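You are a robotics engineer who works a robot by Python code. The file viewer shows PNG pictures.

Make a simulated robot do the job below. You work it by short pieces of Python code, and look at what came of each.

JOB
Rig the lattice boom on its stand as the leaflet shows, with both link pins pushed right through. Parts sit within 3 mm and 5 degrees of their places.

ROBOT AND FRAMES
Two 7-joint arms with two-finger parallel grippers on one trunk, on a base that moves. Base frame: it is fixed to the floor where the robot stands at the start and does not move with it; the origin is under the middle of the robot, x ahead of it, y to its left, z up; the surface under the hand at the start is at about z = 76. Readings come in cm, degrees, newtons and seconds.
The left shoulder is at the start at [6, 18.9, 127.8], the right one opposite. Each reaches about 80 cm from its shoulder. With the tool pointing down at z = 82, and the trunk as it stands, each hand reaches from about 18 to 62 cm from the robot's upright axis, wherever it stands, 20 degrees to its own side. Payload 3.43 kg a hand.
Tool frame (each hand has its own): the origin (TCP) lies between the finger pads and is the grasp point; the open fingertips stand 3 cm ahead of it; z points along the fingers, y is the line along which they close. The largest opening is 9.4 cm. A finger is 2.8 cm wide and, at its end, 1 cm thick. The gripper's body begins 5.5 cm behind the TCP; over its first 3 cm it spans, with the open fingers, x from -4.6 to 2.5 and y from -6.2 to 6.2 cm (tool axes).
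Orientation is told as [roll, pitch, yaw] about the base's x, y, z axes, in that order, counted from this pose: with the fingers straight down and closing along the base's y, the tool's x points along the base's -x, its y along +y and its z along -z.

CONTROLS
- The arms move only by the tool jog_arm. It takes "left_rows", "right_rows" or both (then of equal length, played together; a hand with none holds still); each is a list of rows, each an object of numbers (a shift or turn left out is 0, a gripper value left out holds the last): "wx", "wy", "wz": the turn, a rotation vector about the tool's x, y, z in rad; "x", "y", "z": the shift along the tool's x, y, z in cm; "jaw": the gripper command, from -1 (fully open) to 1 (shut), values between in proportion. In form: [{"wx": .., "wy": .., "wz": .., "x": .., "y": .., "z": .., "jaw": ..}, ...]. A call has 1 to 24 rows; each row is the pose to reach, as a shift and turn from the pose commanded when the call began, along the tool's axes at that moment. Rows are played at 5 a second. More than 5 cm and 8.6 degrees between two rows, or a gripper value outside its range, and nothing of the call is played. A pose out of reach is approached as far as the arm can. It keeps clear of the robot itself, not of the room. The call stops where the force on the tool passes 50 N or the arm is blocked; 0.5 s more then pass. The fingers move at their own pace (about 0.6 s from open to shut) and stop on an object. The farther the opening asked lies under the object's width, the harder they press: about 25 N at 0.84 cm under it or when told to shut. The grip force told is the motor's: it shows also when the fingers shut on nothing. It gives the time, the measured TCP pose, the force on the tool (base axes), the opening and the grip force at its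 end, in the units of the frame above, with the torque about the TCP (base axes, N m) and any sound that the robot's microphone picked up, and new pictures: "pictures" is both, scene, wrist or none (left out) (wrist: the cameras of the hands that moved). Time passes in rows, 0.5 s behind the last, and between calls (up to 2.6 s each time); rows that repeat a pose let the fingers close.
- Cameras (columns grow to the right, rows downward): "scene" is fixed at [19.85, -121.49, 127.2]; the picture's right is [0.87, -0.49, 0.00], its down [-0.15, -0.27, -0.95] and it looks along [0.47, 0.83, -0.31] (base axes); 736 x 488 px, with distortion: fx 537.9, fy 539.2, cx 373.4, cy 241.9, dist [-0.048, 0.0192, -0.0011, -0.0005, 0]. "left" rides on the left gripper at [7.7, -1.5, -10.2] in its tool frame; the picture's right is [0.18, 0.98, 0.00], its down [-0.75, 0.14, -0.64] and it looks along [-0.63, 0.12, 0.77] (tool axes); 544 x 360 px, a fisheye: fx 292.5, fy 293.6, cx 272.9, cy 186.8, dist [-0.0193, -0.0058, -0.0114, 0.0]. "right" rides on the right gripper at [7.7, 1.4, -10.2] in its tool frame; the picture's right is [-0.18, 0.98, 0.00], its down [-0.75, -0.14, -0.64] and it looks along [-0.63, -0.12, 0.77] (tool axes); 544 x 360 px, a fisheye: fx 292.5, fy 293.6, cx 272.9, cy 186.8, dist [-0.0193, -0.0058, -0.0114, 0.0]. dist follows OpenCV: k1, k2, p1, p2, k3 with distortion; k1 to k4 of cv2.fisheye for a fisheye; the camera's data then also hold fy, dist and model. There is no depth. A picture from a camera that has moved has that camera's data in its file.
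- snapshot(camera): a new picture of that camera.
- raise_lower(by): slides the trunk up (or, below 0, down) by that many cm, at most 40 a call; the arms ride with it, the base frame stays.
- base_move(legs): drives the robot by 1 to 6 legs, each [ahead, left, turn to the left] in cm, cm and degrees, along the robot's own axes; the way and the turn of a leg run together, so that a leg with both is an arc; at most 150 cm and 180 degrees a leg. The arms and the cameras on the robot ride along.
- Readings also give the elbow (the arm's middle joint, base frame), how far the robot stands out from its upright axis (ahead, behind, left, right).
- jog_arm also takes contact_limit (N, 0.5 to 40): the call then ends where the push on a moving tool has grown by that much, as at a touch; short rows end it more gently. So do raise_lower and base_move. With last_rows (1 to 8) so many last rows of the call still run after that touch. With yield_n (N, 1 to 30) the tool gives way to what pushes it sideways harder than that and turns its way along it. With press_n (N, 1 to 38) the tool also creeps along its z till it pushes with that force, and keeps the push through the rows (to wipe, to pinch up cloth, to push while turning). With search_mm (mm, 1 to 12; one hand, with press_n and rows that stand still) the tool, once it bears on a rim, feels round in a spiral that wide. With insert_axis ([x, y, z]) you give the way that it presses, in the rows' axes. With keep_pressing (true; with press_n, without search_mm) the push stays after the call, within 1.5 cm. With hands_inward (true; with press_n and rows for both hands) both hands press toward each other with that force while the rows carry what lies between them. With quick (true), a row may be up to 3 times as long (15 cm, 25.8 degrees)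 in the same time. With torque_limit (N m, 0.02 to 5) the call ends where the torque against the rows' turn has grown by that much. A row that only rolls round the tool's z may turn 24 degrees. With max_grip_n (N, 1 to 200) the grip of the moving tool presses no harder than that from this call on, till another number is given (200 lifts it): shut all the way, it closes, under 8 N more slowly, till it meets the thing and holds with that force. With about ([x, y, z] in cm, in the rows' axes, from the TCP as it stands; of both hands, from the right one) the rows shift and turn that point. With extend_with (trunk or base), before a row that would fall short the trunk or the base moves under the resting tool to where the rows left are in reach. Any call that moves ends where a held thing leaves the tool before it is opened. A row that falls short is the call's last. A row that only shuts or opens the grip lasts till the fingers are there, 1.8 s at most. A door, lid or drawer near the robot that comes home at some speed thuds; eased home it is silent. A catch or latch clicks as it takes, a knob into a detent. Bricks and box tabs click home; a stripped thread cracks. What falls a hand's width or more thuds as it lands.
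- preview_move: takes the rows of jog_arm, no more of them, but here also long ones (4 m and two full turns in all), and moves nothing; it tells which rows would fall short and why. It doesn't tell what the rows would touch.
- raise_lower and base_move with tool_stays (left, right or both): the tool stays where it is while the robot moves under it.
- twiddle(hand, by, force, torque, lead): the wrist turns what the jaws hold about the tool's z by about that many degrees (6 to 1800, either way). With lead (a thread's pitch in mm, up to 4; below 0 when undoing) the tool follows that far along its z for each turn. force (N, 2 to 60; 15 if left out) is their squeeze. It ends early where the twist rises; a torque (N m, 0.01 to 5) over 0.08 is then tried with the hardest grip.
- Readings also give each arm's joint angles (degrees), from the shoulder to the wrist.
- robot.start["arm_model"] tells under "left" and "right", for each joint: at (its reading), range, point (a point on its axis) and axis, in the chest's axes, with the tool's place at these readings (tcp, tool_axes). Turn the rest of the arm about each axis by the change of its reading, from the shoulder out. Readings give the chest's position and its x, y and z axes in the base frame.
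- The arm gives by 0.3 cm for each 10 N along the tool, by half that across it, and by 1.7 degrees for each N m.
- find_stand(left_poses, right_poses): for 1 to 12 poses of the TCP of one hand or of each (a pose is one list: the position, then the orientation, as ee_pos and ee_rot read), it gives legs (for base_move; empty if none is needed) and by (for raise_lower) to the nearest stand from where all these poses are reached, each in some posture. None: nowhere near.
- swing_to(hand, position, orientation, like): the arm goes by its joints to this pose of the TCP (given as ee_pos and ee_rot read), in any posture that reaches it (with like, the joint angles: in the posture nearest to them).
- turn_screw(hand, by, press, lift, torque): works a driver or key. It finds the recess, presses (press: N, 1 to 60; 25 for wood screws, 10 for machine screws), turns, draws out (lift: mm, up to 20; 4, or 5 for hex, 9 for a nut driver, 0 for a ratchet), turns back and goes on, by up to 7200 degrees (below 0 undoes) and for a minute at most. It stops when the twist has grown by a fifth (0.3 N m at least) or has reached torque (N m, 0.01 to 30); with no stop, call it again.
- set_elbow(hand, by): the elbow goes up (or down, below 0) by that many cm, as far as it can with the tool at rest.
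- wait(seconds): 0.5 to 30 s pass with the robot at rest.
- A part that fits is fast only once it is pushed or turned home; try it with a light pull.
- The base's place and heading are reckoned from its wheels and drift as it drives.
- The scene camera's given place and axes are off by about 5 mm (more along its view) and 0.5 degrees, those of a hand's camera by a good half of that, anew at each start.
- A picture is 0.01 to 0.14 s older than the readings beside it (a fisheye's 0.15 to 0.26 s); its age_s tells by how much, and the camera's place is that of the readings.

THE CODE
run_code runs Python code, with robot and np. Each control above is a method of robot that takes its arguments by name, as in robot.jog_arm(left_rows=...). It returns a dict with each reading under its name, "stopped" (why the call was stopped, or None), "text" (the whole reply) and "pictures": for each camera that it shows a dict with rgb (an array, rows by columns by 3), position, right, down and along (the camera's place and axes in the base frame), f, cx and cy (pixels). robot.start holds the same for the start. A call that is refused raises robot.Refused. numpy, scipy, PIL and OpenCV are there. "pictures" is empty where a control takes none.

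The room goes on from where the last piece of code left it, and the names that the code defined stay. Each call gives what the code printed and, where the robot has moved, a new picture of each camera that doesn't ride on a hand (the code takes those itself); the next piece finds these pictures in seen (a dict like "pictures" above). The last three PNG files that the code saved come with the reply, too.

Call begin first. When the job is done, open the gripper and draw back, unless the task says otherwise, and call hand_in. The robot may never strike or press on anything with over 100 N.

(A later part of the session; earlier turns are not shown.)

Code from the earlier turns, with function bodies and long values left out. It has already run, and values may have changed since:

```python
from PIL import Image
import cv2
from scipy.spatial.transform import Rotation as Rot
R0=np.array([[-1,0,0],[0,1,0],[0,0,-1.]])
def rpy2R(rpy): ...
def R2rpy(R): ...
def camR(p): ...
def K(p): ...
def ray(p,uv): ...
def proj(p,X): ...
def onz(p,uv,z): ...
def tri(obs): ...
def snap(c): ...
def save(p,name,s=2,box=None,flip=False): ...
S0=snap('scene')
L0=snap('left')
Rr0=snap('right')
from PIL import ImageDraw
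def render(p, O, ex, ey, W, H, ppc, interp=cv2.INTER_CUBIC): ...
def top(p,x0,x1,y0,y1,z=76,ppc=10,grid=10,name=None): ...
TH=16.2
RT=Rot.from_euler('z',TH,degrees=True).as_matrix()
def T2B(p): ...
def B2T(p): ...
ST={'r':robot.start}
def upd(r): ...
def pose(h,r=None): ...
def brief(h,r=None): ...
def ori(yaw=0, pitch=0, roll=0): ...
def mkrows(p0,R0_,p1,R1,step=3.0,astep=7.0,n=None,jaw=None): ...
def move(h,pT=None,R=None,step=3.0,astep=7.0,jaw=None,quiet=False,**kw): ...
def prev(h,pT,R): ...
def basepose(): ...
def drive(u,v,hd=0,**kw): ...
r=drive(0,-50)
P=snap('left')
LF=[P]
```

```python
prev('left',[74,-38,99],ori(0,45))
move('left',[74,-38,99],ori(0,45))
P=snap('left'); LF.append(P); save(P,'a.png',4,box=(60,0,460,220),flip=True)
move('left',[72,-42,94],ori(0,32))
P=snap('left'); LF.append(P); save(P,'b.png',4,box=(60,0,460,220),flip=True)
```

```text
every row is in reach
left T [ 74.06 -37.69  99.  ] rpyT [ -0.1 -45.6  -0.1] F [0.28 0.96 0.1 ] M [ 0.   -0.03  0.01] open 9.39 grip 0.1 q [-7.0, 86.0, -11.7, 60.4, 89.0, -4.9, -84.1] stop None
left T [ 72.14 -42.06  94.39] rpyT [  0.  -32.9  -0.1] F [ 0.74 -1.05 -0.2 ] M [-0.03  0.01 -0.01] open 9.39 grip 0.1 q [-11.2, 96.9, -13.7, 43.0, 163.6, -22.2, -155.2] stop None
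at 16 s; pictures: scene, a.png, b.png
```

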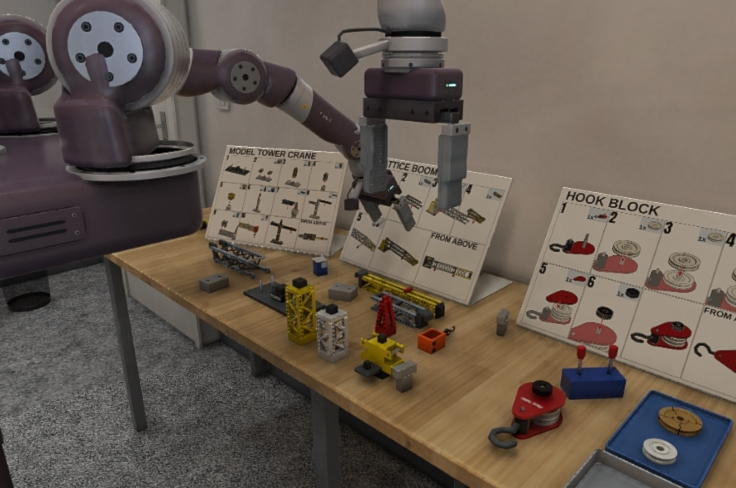

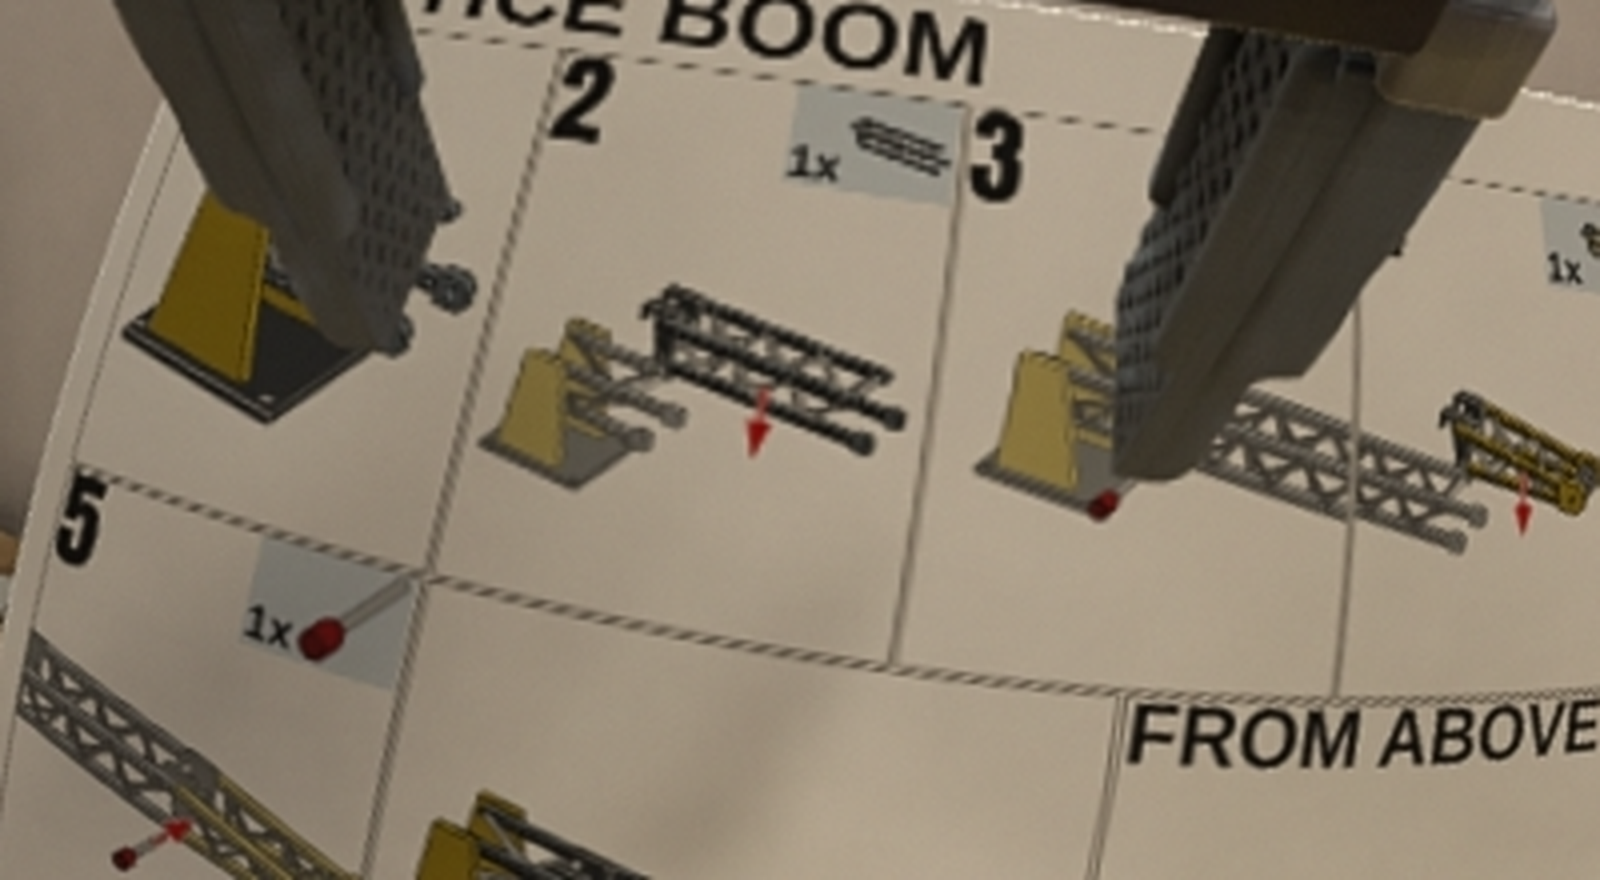

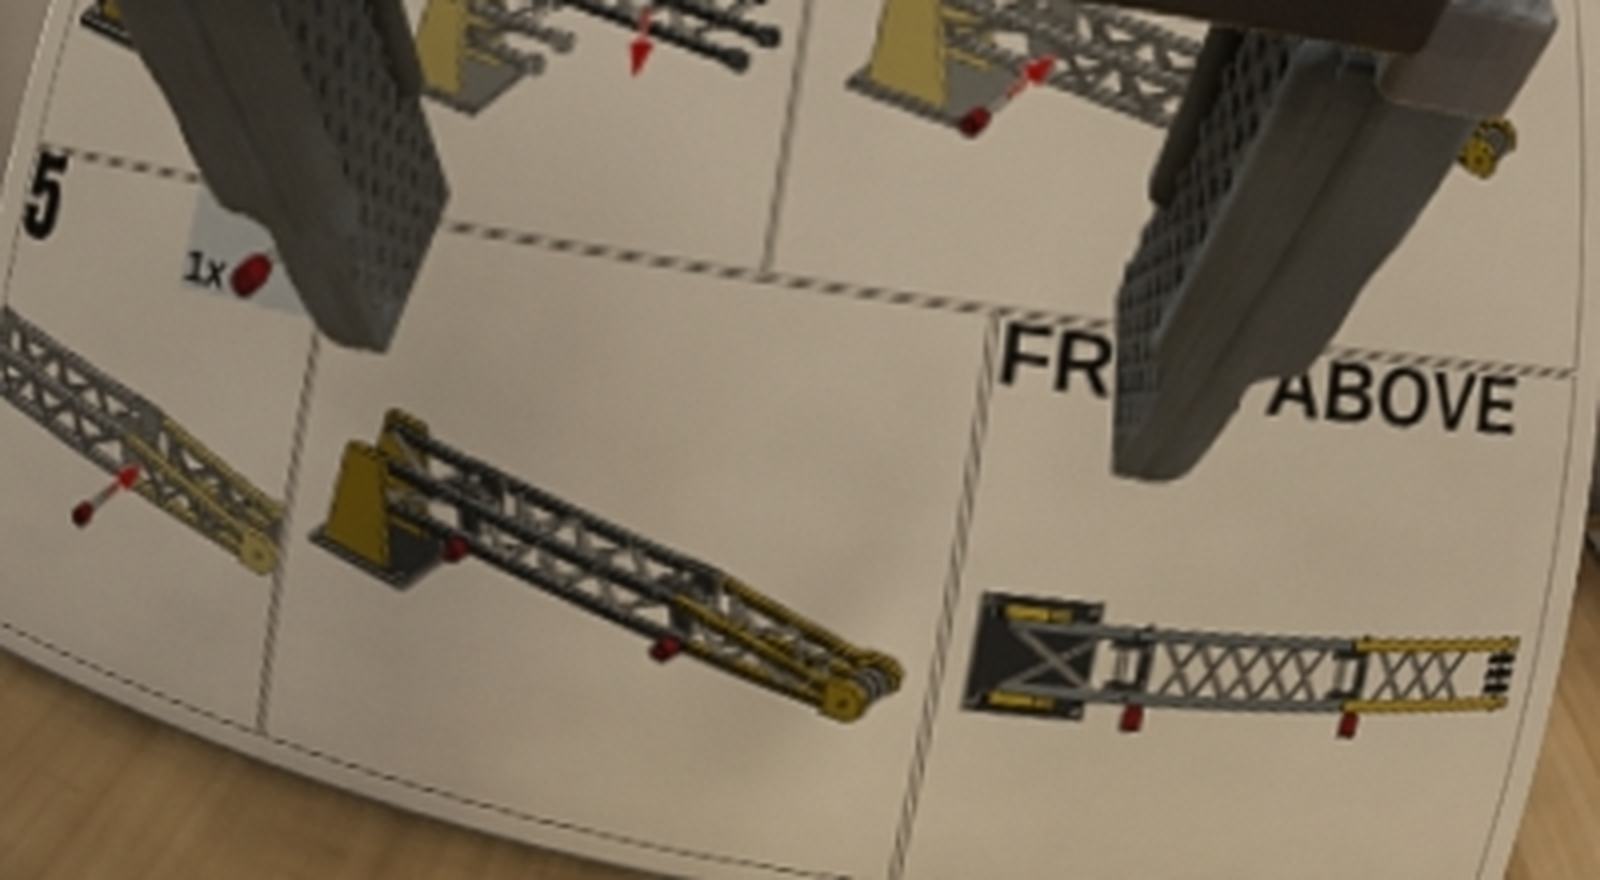

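```python
move('left',[66,-36,106],ori(0,42))
r=upd(robot.swing_to(hand='left',position=list(T2B([42,-22,112])),orientation=list(R2rpy(ori(0,10))),like=[15,10,30,100,0,30,-15])); brief('left')
r=drive(2,-12)
brief('left');brief('right')
P=snap('left'); save(P,'a.png',2.5,flip=True)
```

```text
left T [ 65.86 -35.9  105.91] rpyT [ -0.3 -41.8   0.1] F [ 0.01 -0.32 -0.7 ] M [-0.   -0.01 -0.01] open 9.39 grip 0.1 q [-5.8, 37.4, 46.8, 54.0, 91.5, -3.8, -86.9] stop None
left T [ 42.09 -21.92 111.95] rpyT [ -0.2 -10.1   0.1] F [ 0.07  0.6  -0.7 ] M [ 0.01 -0.01 -0.03] open 9.39 grip 0.1 q [15.9, 8.8, 35.8, 102.7, 7.2, 23.1, -22.2] stop None
base [  1.85 -12.99   0.  ] None
left T [ 43.87  14.83 112.07] rpyT [  0.1 -10.   -0. ] F [ 0.95  0.04 -1.7 ] M [ 0.02 -0.01  0.02] open 9.39 grip 0.0 q [15.8, 8.8, 35.7, 102.7, 7.0, 23.3, -21.9] stop None
right T [ 29.93 -48.62 116.  ] rpyT [ 0.1  0.2 -0. ] F [-0.39 -1.34 -0.5 ] M [-0.02  0.02  0.03] open 9.41 grip 0.1 q [36.9, -2.1, 28.4, 119.8, -0.2, 34.0, -36.8] stop None
at 22 s; pictures: scene, a.png
```

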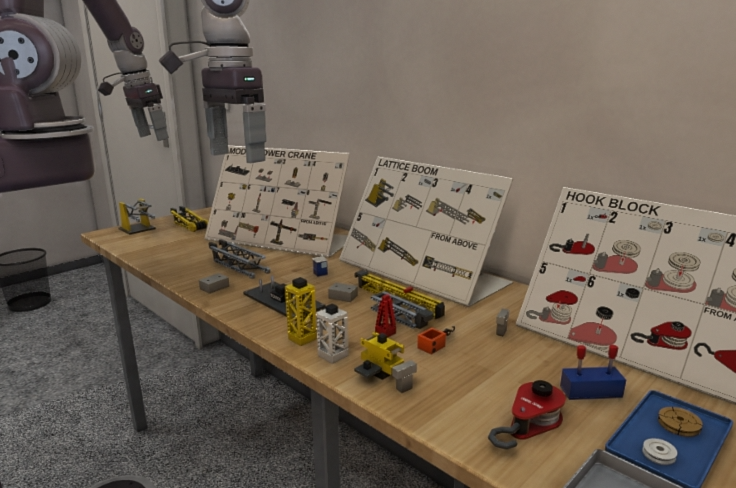

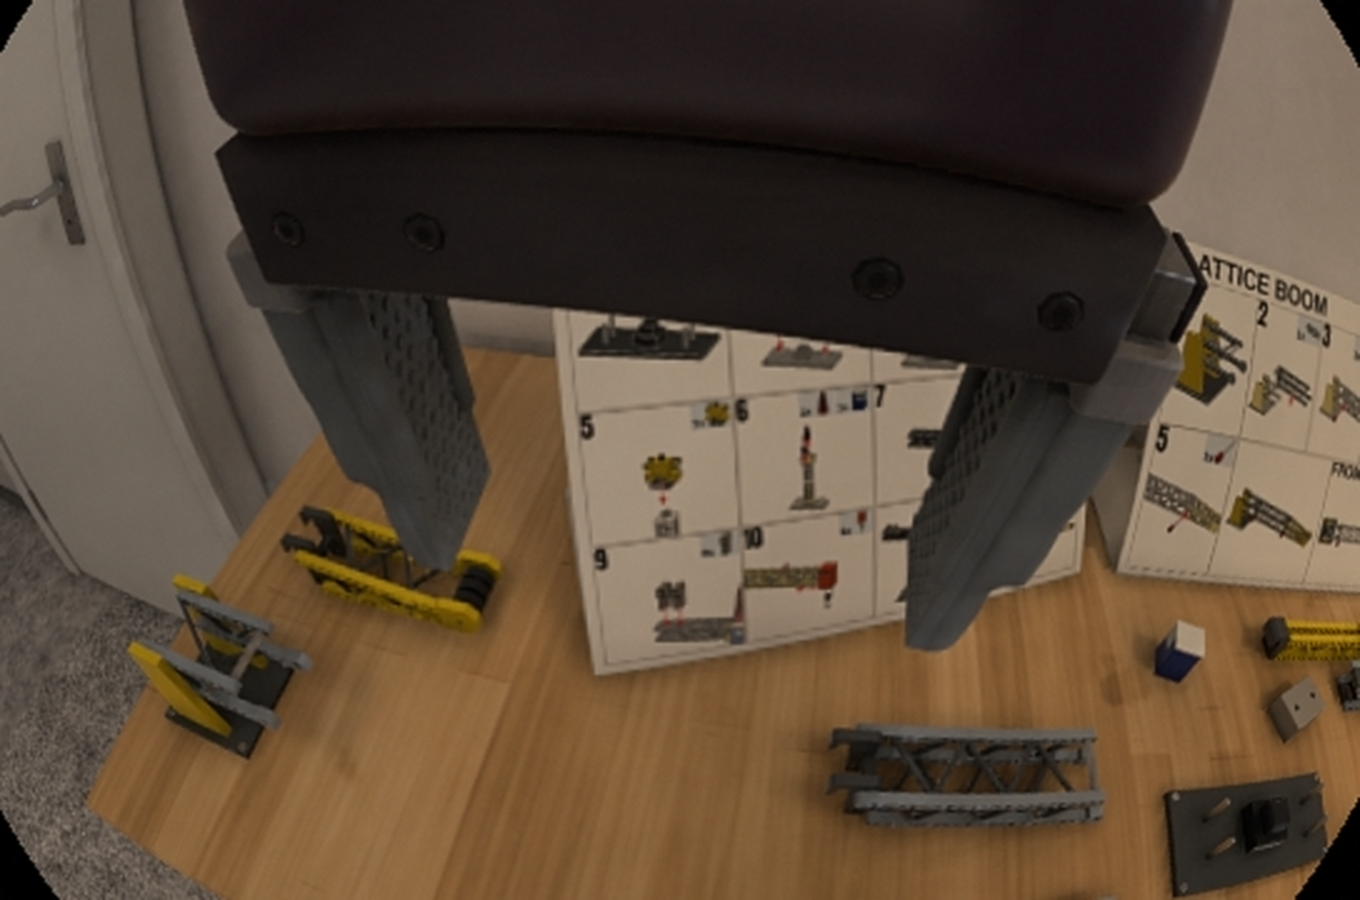

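```python
CAM={'left':np.array([7.7,-1.5,-10.2]),'right':np.array([7.7,1.4,-10.2])}
def lookpose(h,tgt,dist,yaw,pitch,off=18):
    R=ori(yaw,pitch); a=np.radians(off)
    d=R@np.array([-np.sin(a),-CAM[h][1]/7.7*np.sin(a),np.cos(a)]); d/=np.linalg.norm(d)
    cam=T2B(tgt)-d*dist; p=cam-R@CAM[h]
    return B2T(p),R
DB={}
def shot(h,name,wait=True):
    if wait: upd(robot.wait(seconds=0.5))
    P=snap(h); p,R=pose(h); P['tcp']=p;P['R']=R;P['hand']=h;P['base']=ST['r']['robot x, y, heading']; DB[name]=P; return P
def view(P,tgt,fov=50,W=1200,H=800,up=(0,0,1),name=None):
    # pinhole view toward a table-frame target
    a=T2B(tgt)-P['position']; a/=np.linalg.norm(a); r=np.cross(a,T2B(up)); r/=np.linalg.norm(r); d=np.cross(a,r)
    f=W/2/np.tan(np.radians(fov/2))
    im=render(P,P['position']+10*(a-r*W/2/f-d*H/2/f),r*10,d*10,W,H,f)
    V=dict(rgb=im,position=P['position'],right=r,down=d,along=a,f=f,fy=f,cx=W/2,cy=H/2,dist=np.zeros(5),model='radial')
    if name: Image.fromarray(im).save(name)
    return V
r=drive(3,-2)
G=[55.6,-5.5,78.5]
for y,p,d in [(0,-15,24),(0,15,22),(0,45,22)]:
    pt,R=lookpose('left',G,d,y,p); print(pt); prev('left',pt,R)
```

```text
base [ 2.53 -2.02  0.1 ] None
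[59.14 -5.44 90.58]
left hand would fall short: row 7, 8 (row 7: joint 6 at its end (1 is at the shoulder); short by 2.6 cm and 2.0 degrees; no clear posture reaches the last pose from here; it does with the base 10.0 cm ahead and 0.0 to the left; it does with the tool turned by [8.0, -29.0, 0.0] degrees about the base axes; with extend_with the robot looks for a place from which the rows are in reach)
[53.72 -5.32 89.06]
every row is in reach
[48.69 -5.32 86.7 ]
every row is in reach
at 24 s; pictures: scene
```

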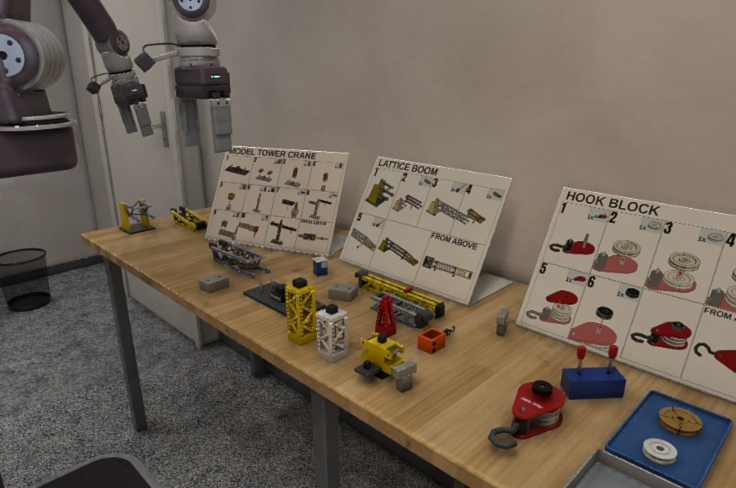

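```python
move('left',[50,-5,100],ori(0,5))
pt,R=lookpose('left',G,22,0,3); move('left',pt,R); P=shot('left','g1'); view(P,G,65,1400,800,name='a.png')
pt,R=lookpose('left',G,22,0,50); print(pt); move('left',pt,R); P=shot('left','g2'); view(P,G,65,1400,800,name='b.png')
```

```text
left T [50.   -5.21 99.98] rpyT [ 0.2 -5.2  0.1] F [ 0.06  0.92 -0.6 ] M [ 0.01 -0.   -0.01] open 9.39 grip 0.1 q [-29.3, 43.2, 30.7, 72.5, -5.6, 29.2, 34.3] stop None
left T [55.76 -5.38 89.48] rpyT [-0.1 -2.9 -0.1] F [0.46 0.49 0.1 ] M [-0.   -0.01 -0.02] open 9.39 grip 0.1 q [-25.9, 73.6, 19.8, 46.8, -2.1, 37.1, 27.4] stop None
[48.   -5.32 86.07]
left T [48.24 -5.16 86.18] rpyT [ -0.3 -49.8   0.3] F [-0.89  0.88  0.  ] M [0.01 0.05 0.02] open 9.39 grip 0.1 q [-42.8, 53.4, 79.7, 32.2, -126.1, 39.9, 164.6] stop None
at 32 s; pictures: scene, a.png, b.png
```

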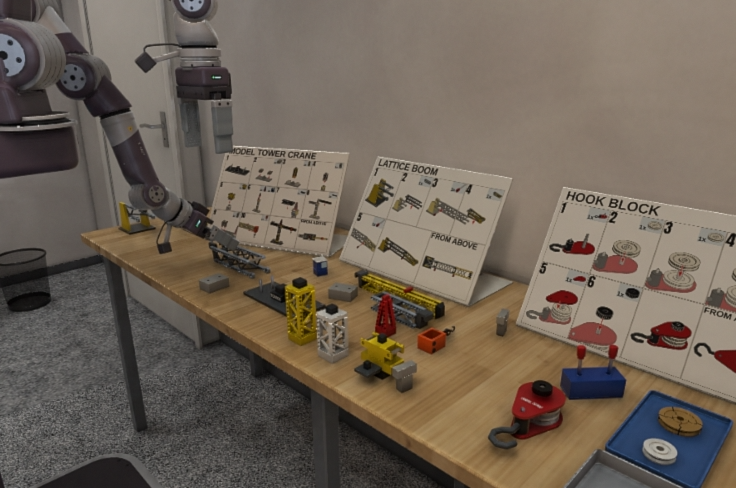

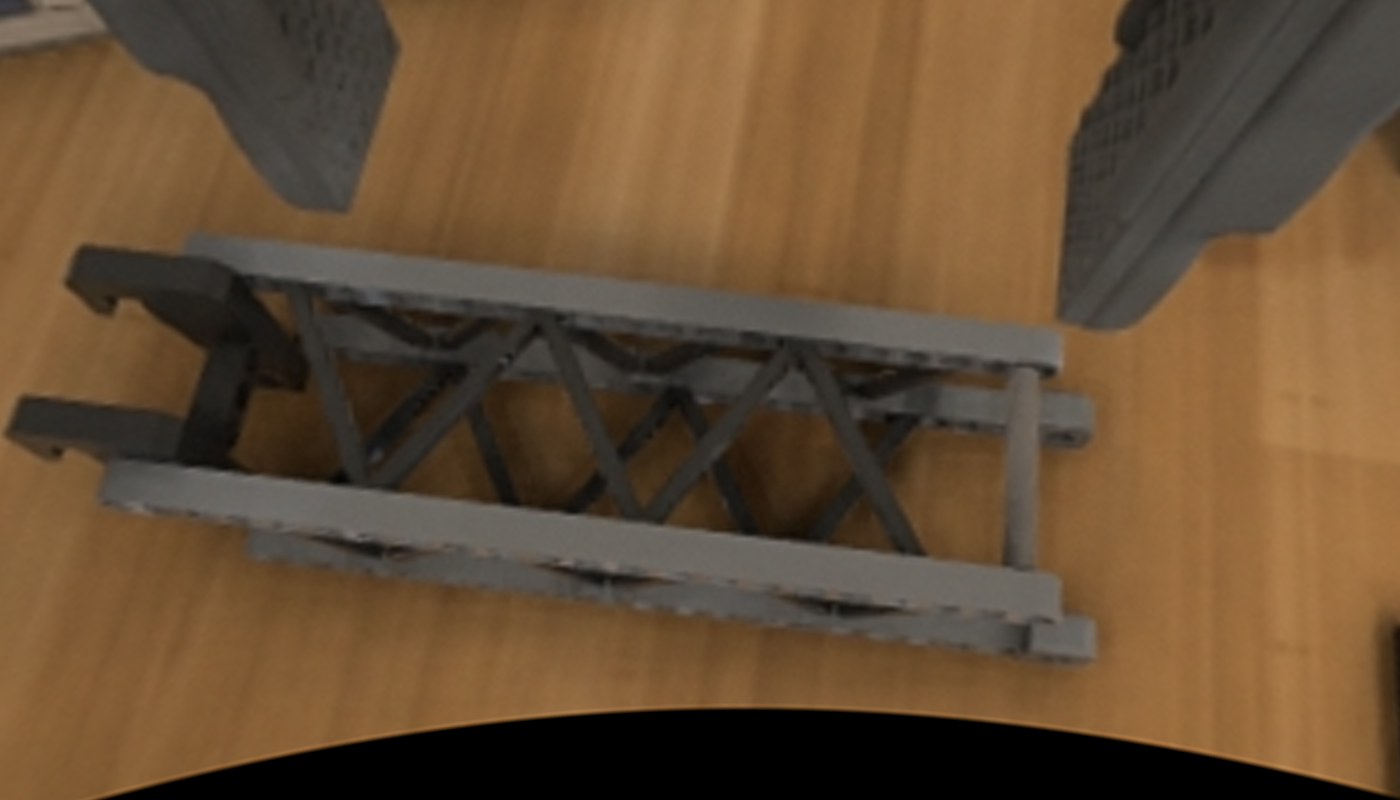

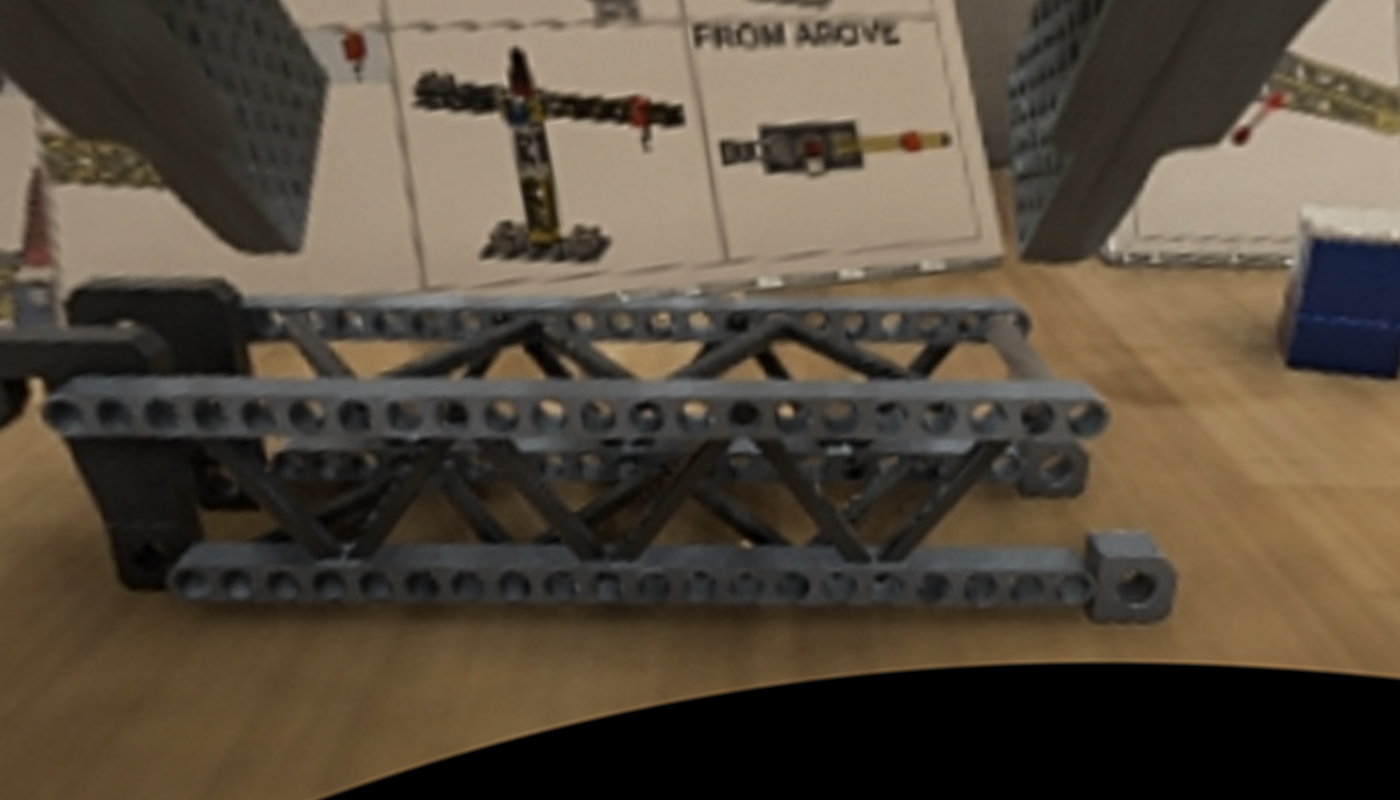

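```python
H=[55,3,79]
pt,R=lookpose('left',H,20,0,50); print(pt); 
move('left',[46,3,87],R)
move('left',pt,R); P=shot('left','g3'); view(P,H,45,1400,900,name='a.png')
```

```text
[49.25  3.3  85.82]
left T [46.22  2.28 87.03] rpyT [  0.4 -50.3  -0.4] F [-0.47 -0.18 -0.4 ] M [ 0.01 -0.    0.  ] open 9.39 grip 0.1 q [-34.1, 41.8, 95.2, 35.0, -141.4, 43.8, 173.2] stop None
left T [49.38  3.41 85.66] rpyT [  0.2 -49.9  -0.1] F [-0.96  1.01  0.  ] M [0.01 0.03 0.02] open 9.39 grip 0.0 q [-28.5, 48.2, 90.7, 30.4, -146.0, 40.7, 172.1] stop None
at 34 s; pictures: scene, a.png
```

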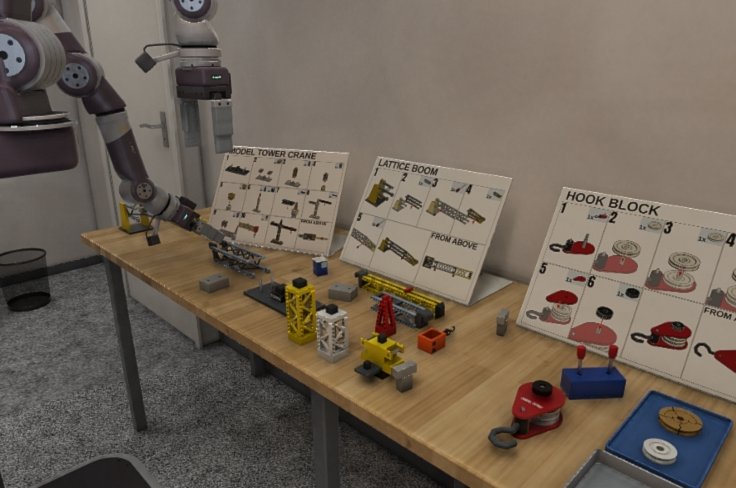

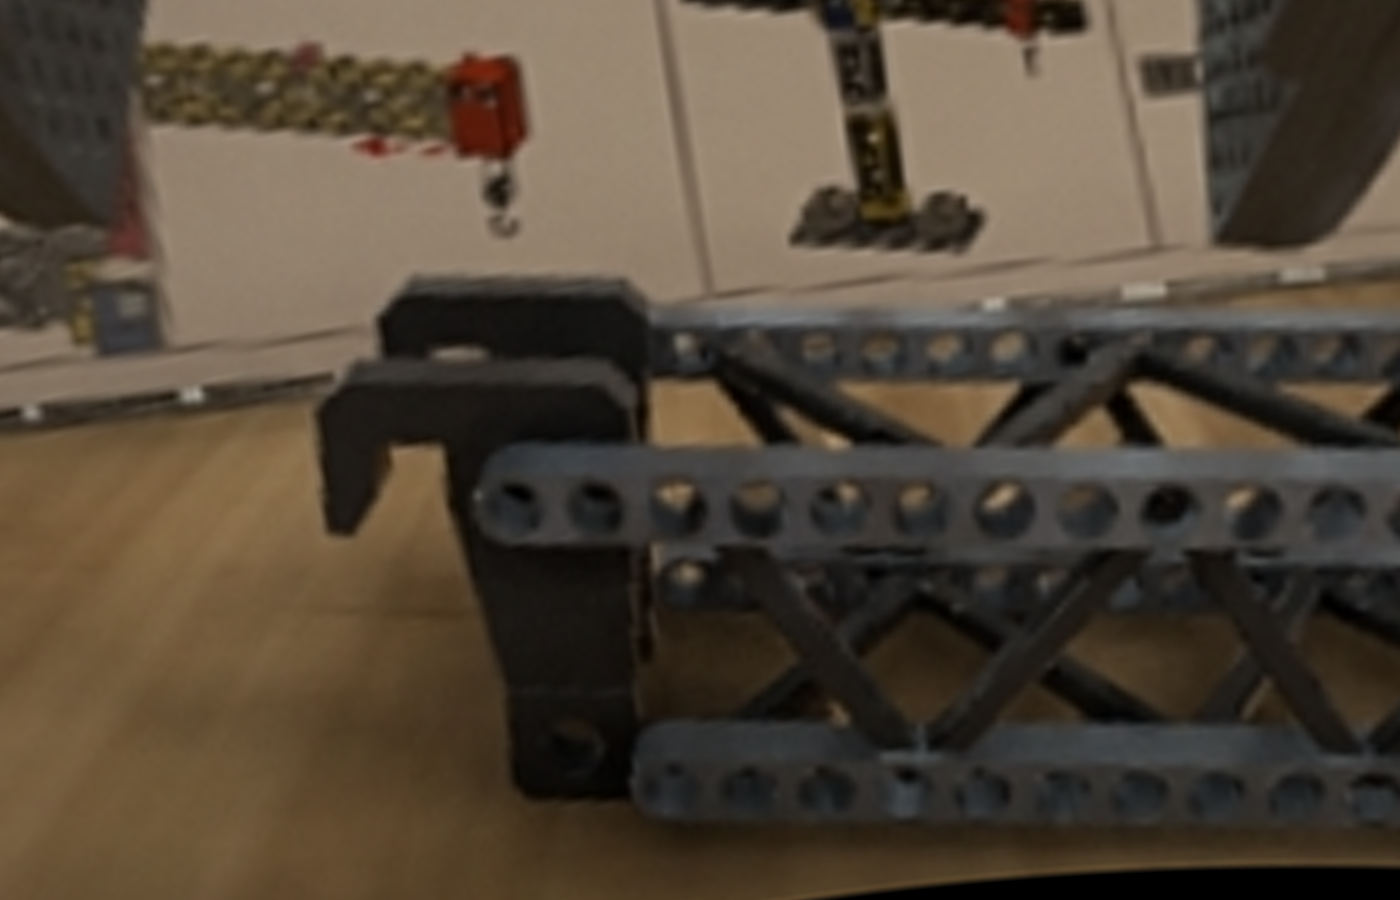

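```python
move('left',[47,3,97],ori(0,45))
def swing(h,pT,R,like=None):
    kw=dict(hand=h,position=[float(x) for x in T2B(pT)],orientation=[float(x) for x in R2rpy(R)])
    if like is not None: kw['like']=like
    r=upd(robot.swing_to(**kw)); brief(h); return r
swing('left',[50,0,101],ori(0,5),[-25,43,30,72,0,29,25])
move('left',[54,-4,96],ori(90,0),astep=8)
P=shot('left','g4'); view(P,[55,-2,79],70,1200,900,up=(0,1,0),name='a.png')
move('left',[54,-1,90],ori(90,0),astep=8)
P=shot('left','g5'); view(P,[55,-1,79],70,1200,900,up=(0,1,0),name='b.png')
```

```text
left T [46.96  2.75 97.18] rpyT [  0.3 -44.9  -0.2] F [0.98 0.13 0.1 ] M [0.01 0.02 0.02] open 9.39 grip 0.1 q [-30.6, 15.7, 89.9, 62.9, -141.3, 35.4, 169.5] stop None
left T [ 49.98  -0.11 100.99] rpyT [ 0.3 -5.1  0.2] F [ 0.42 -0.33  0.4 ] M [-0.01  0.01  0.  ] open 9.39 grip 0.0 q [-23.3, 38.4, 36.5, 74.9, -5.2, 25.7, 28.1] stop None
left T [53.94 -3.89 96.01] rpyT [ 0.5  0.2 89.7] F [ 0.92  0.67 -0.3 ] M [-0.02 -0.03  0.  ] open 9.39 grip 0.0 q [-24.6, 59.8, 26.9, 54.1, 0.6, 39.4, 113.8] stop None
left T [54.13 -0.97 89.9 ] rpyT [ 0.   0.  90.1] F [0.02 0.41 0.  ] M [0.02 0.02 0.02] open 9.39 grip 0.1 q [-21.5, 68.4, 27.2, 49.7, -0.1, 34.6, 111.6] stop None
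at 43 s; pictures: scene, a.png, b.png
```

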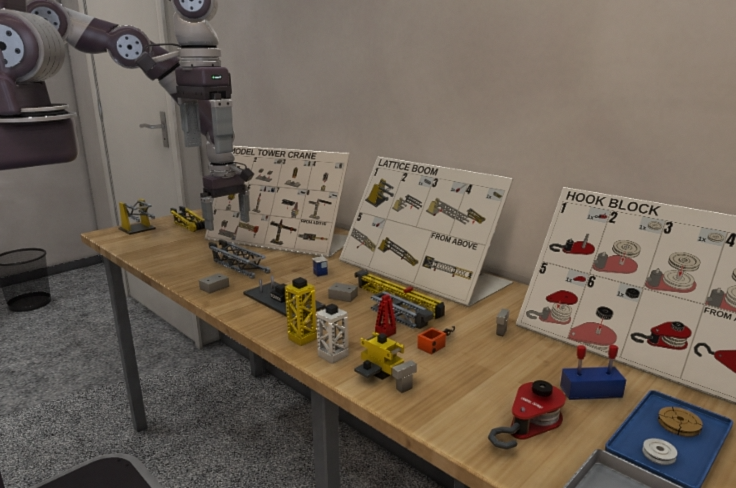

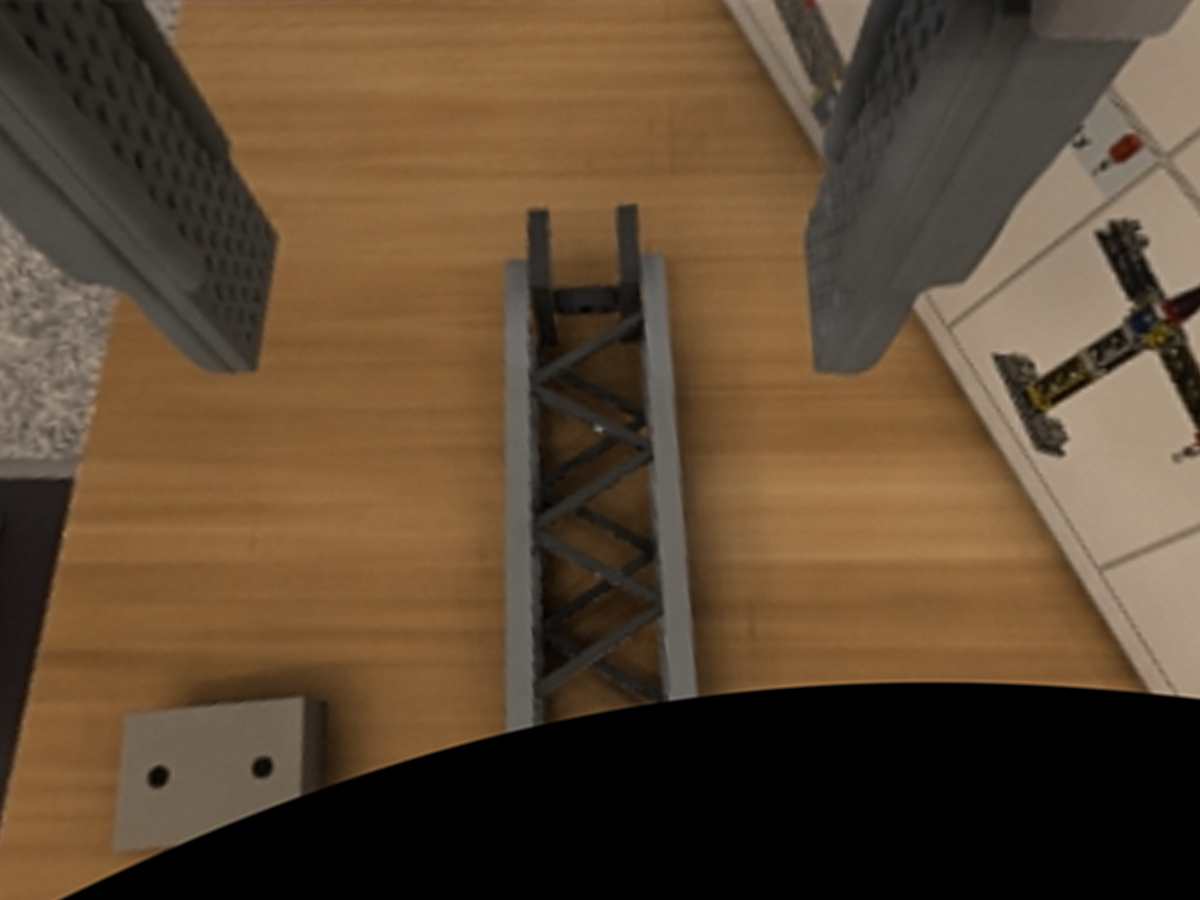

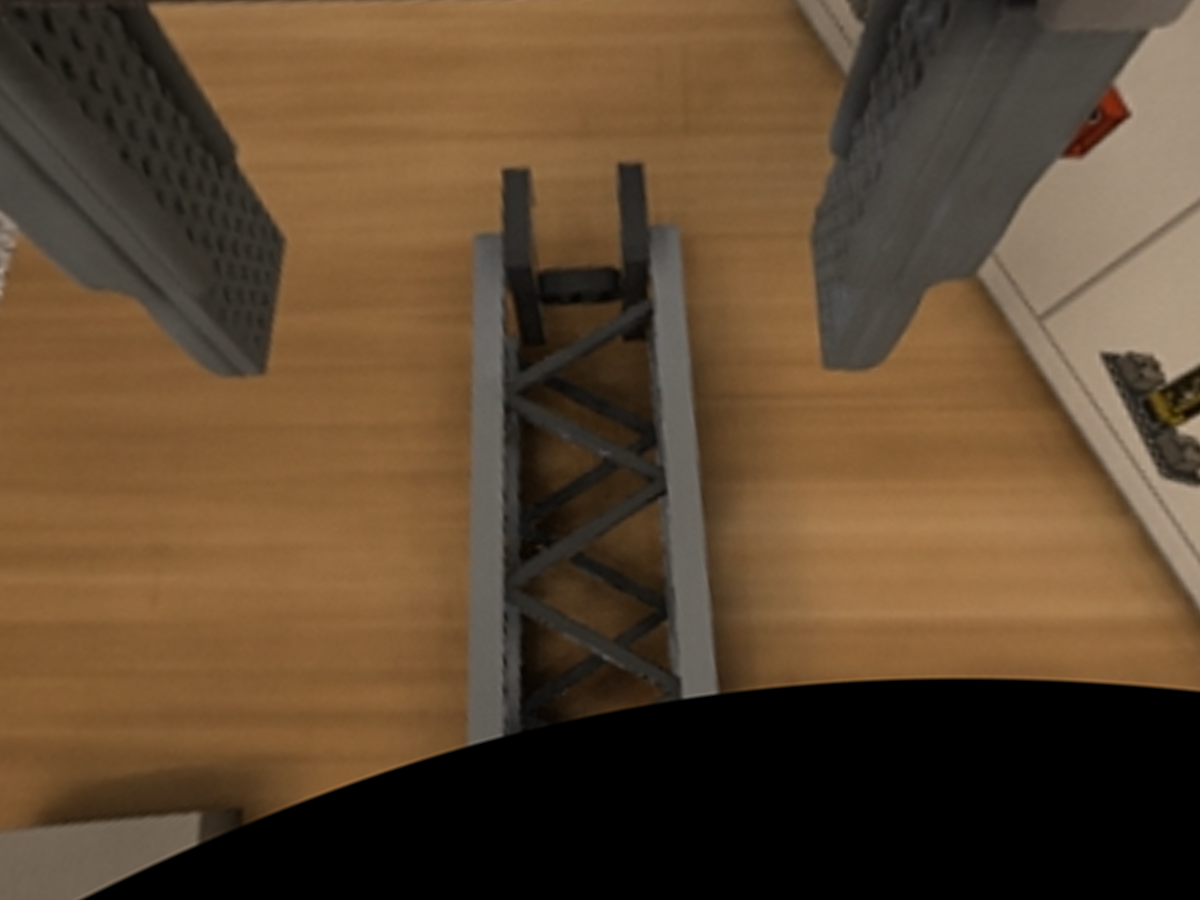

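```python
move('left',[52,-8,97],ori(60,10),astep=8); shot('left','c1')
move('left',[50,-10,97],ori(20,15),astep=8); shot('left','c2')
move('left',[50,-6,99],ori(-20,10),astep=8); shot('left','c3')
move('left',[50,-8,97],ori(-60,10),astep=8); shot('left','c4')
move('left',[50,-8,97],ori(-95,5),astep=8); shot('left','c5')
move('left',[46,-10,96],ori(-10,30),astep=8); shot('left','c6')
move('left',[50,-12,102],ori(0,0),astep=8); shot('left','c7')
def sheet(names,name,cols=3,s=1.0):
    ims=[Image.fromarray(DB[n]['rgb']).rotate(180) for n in names]; w,h=ims[0].size
    S=Image.new('RGB',(w*cols,h*((len(ims)+cols-1)//cols)))
    for i,im in enumerate(ims): S.paste(im,((i%cols)*w,(i//cols)*h))
    S.save(name)
sheet(['c1','c2','c3','c4','c5','c6','c7','g4','g1'],'a.png')
for n in ['c1','c4','g2']:
    P=DB[n]; print(P['R'].T@(P['position']-P['tcp']), (P['R'].T@camR(P)).round(4).tolist())
```

```text
left T [51.78 -8.07 97.09] rpyT [  0.  -10.1  59.9] F [ 0.72  1.04 -0.4 ] M [-0.01 -0.02 -0.01] open 9.39 grip 0.0 q [-34.1, 58.7, 26.6, 54.8, -15.0, 41.5, 105.5] stop None
left T [ 50.   -10.06  96.87] rpyT [  0.1 -14.9  19.9] F [-0.33 -0.42  0.2 ] M [-0.02 -0.03  0.  ] open 9.39 grip 0.2 q [-38.4, 51.9, 32.6, 63.0, -28.5, 27.5, 83.1] stop None
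left T [50.26 -6.03 99.11] rpyT [  0.2 -10.1 -19.9] F [-0.88 -0.16  0.9 ] M [-0.01  0.    0.01] open 9.39 grip 0.1 q [-29.7, 47.4, 26.6, 78.2, -6.0, 18.0, 15.3] stop None
left T [49.93 -7.93 97.  ] rpyT [ -0.   -9.8 -60.4] F [-0.65 -0.44 -0.1 ] M [-0.01  0.01 -0.02] open 9.39 grip 0.0 q [-28.8, 51.7, 27.5, 72.1, 14.7, 20.9, -44.8] stop None
left T [50.03 -7.87 96.78] rpyT [ -0.2  -5.3 -95. ] F [-0.98 -0.13  0.4 ] M [-0.    0.02  0.01] open 9.39 grip 0.0 q [-28.8, 55.6, 25.2, 65.7, 9.5, 31.9, -74.4] stop None
left T [ 46.01 -10.03  96.16] rpyT [  0.3 -30.3 -10. ] F [-0.81 -1.01  1.9 ] M [-0.02  0.01  0.01] open 9.39 grip 0.1 q [-43.1, 40.1, 47.2, 77.3, 57.9, -19.3, -27.0] stop None
left T [ 48.52 -11.37 100.05] rpyT [ -0.4 -10.2  -3.6] F [-0.29  0.08  0.6 ] M [-0.01 -0.02 -0.02] open 9.39 grip 0.0 q [-37.5, 66.8, -11.9, 96.9, 164.3, -20.0, -131.7] stop None
[  7.69  -1.52 -10.25] [[0.1855, -0.7561, -0.6276], [0.9827, 0.1421, 0.1191], [-0.0008, -0.6389, 0.7694]]
[  7.74  -1.53 -10.2 ] [[0.1855, -0.7537, -0.6304], [0.9827, 0.1432, 0.1179], [0.0014, -0.6414, 0.7672]]
[  7.84  -1.33 -10.35] [[0.1826, -0.7528, -0.6323], [0.9832, 0.138, 0.1196], [-0.0029, -0.6435, 0.7654]]
at 59 s; pictures: scene, a.png
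```

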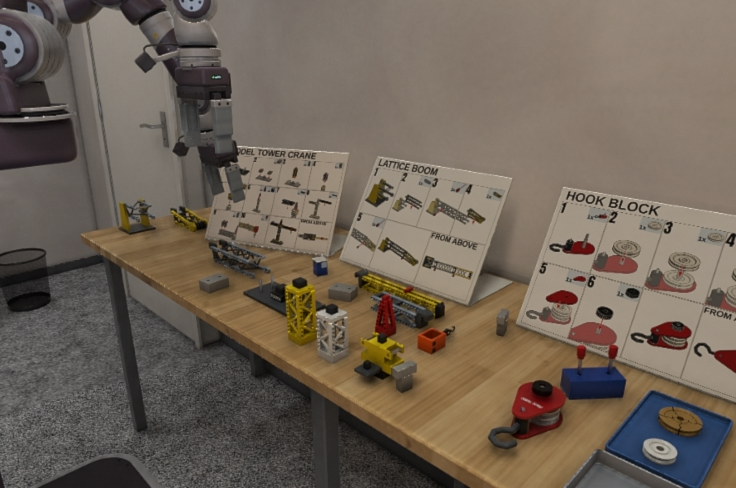

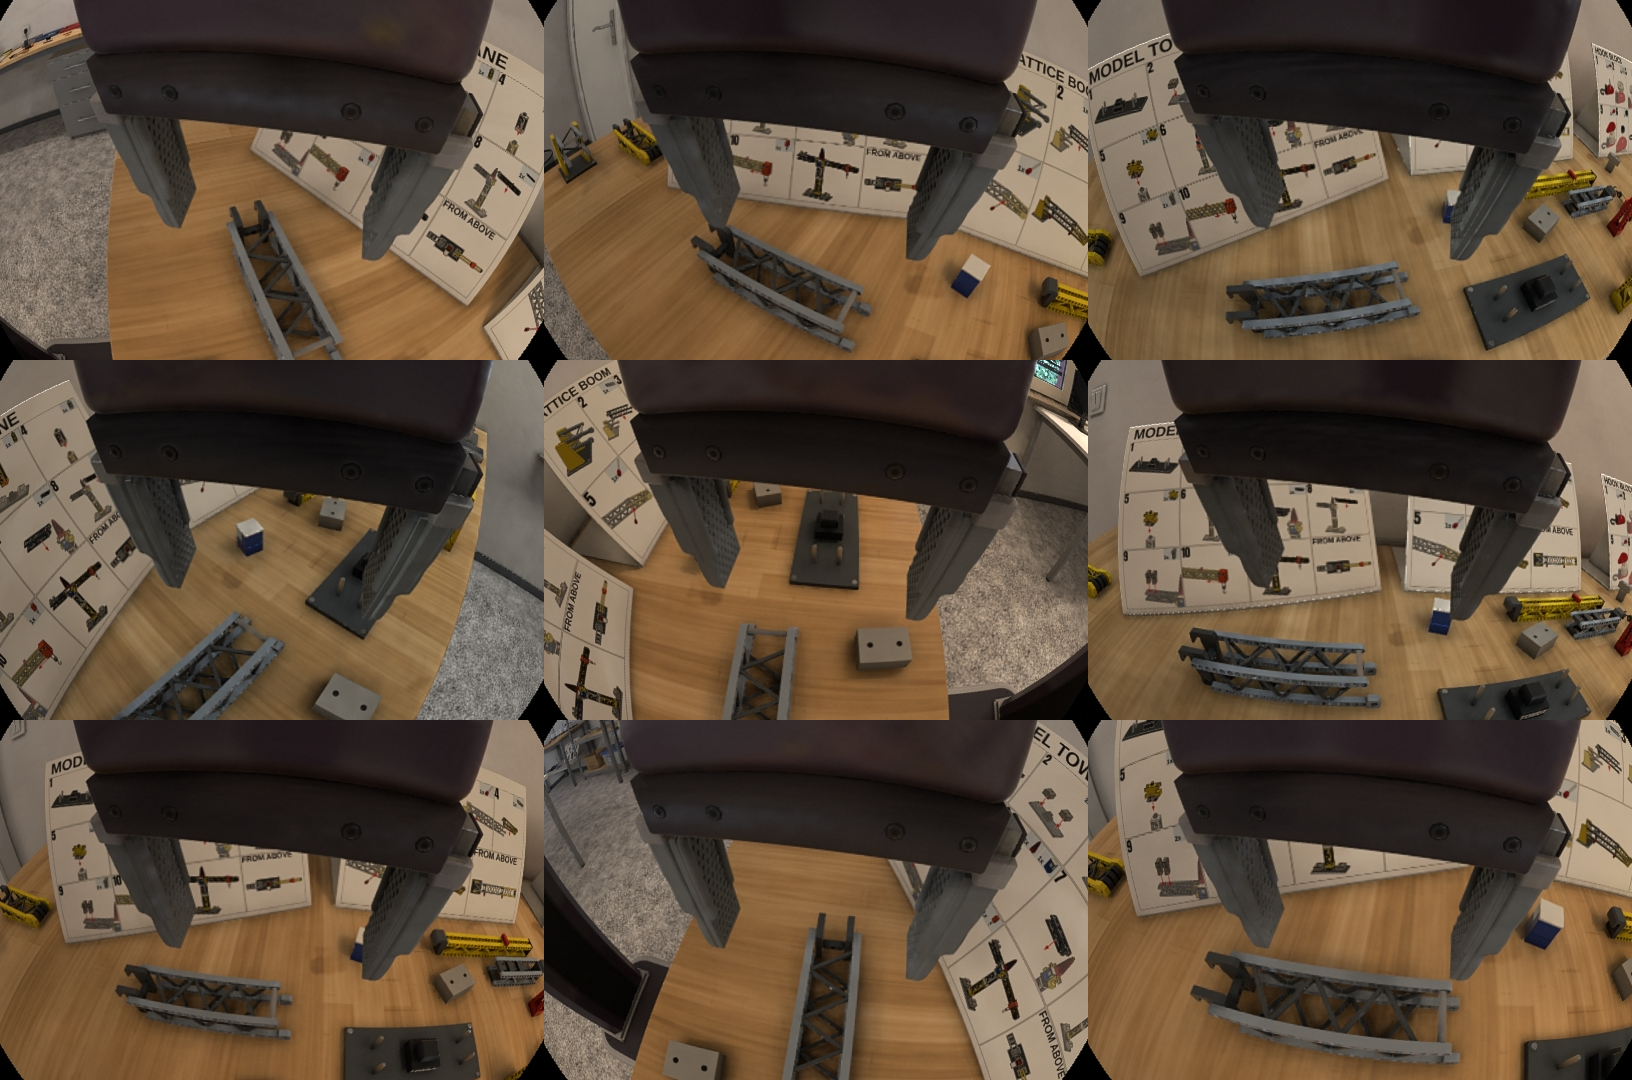

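```python
swing('left',[48,0,104],ori(0,0),[-25,43,30,72,0,29,25])
names=['g1','g2','g3','g4','g5','c1','c2','c3','c4','c5','c6','c7']
# static mask of the gripper (open)
st=np.stack([cv2.cvtColor(DB[n]['rgb'],cv2.COLOR_RGB2GRAY).astype(float) for n in names])
m=np.ones((360,544),np.uint8)*255
def fl(pts): return np.array([[543-x,359-y] for x,y in pts],np.int32)
cv2.fillPoly(m,[fl([(70,0),(500,0),(485,80),(488,120),(478,165),(420,235),(385,265),(358,265),(358,210),(380,152),(185,125),(200,190),(185,232),(165,230),(135,195),(88,125),(82,60)])],0)
yy,xx=np.mgrid[:360,:544]; m[np.hypot(xx-272.9,yy-186.8)>285]=0
MASK=cv2.erode(m,np.ones((5,5),np.uint8))
sift=cv2.SIFT_create(contrastThreshold=0.015)
def feats(P):
    g=cv2.cvtColor(P['rgb'],cv2.COLOR_RGB2GRAY); g2=cv2.resize(g,None,fx=2,fy=2,interpolation=cv2.INTER_CUBIC)
    k,d=sift.detectAndCompute(g2,cv2.resize(MASK,None,fx=2,fy=2,interpolation=cv2.INTER_NEAREST))
    uv=np.array([x.pt for x in k]); uv=(uv-0.25+0.5)/2-0.5
    d=np.sqrt(d/d.sum(1,keepdims=True)); return uv,d,np.array([x.size for x in k])
FT={n:feats(DB[n]) for n in names}
def match(a,b,tol=0.012):
    A,B=DB[a],DB[b]; ua,da,sa=FT[a]; ub,db,sb=FT[b]
    ra,rb=ray(A,ua),ray(B,ub); t=B['position']-A['position']; t/=np.linalg.norm(t)
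    n=np.cross(ra,t); n/=np.linalg.norm(n,axis=1)[:,None]; E=np.abs(n@rb.T)
    D=np.sqrt(np.maximum(2-2*da@db.T,0)); out=[]
    for i in range(len(ua)):
        o=np.argsort(D[i])[:2]
        if D[i,o[0]]<0.8*D[i,o[1]] and D[i,o[0]]<0.45 and E[i,o[0]]<tol*2.5 and np.argmin(D[:,o[0]])==i and sa[i]<25: out.append((i,o[0]))
    return out
MT={}
for i,a in enumerate(names):
    row=[]
    for b in names[i+1:]:
        MT[a,b]=match(a,b); row.append(len(MT[a,b]))
    print(a,len(FT[a][0]),row)
```

```text
left T [ 48.12   0.03 104.04] rpyT [-0.1  0.  -0.1] F [-0.44  0.65  0.4 ] M [-0.01  0.02 -0.02] open 9.39 grip 0.0 q [-23.2, 37.3, 27.1, 84.2, 0.2, 31.2, 22.8] stop None
g1 1611 [97, 101, 25, 22, 25, 152, 97, 47, 24, 72, 90]
g2 2670 [294, 69, 45, 52, 130, 93, 67, 31, 129, 124]
g3 2670 [73, 50, 34, 156, 54, 51, 52, 87, 45]
g4 3384 [772, 251, 38, 47, 119, 101, 33, 27]
g5 2737 [123, 30, 17, 54, 20, 13, 14]
c1 4400 [60, 69, 77, 61, 74, 46]
c2 1860 [48, 79, 121, 72, 105]
c3 2688 [90, 54, 329, 271]
c4 3660 [132, 70, 47]
c5 3998 [83, 47]
c6 2533 [251]
c7 1866 []
at 63 s; pictures: scene
```

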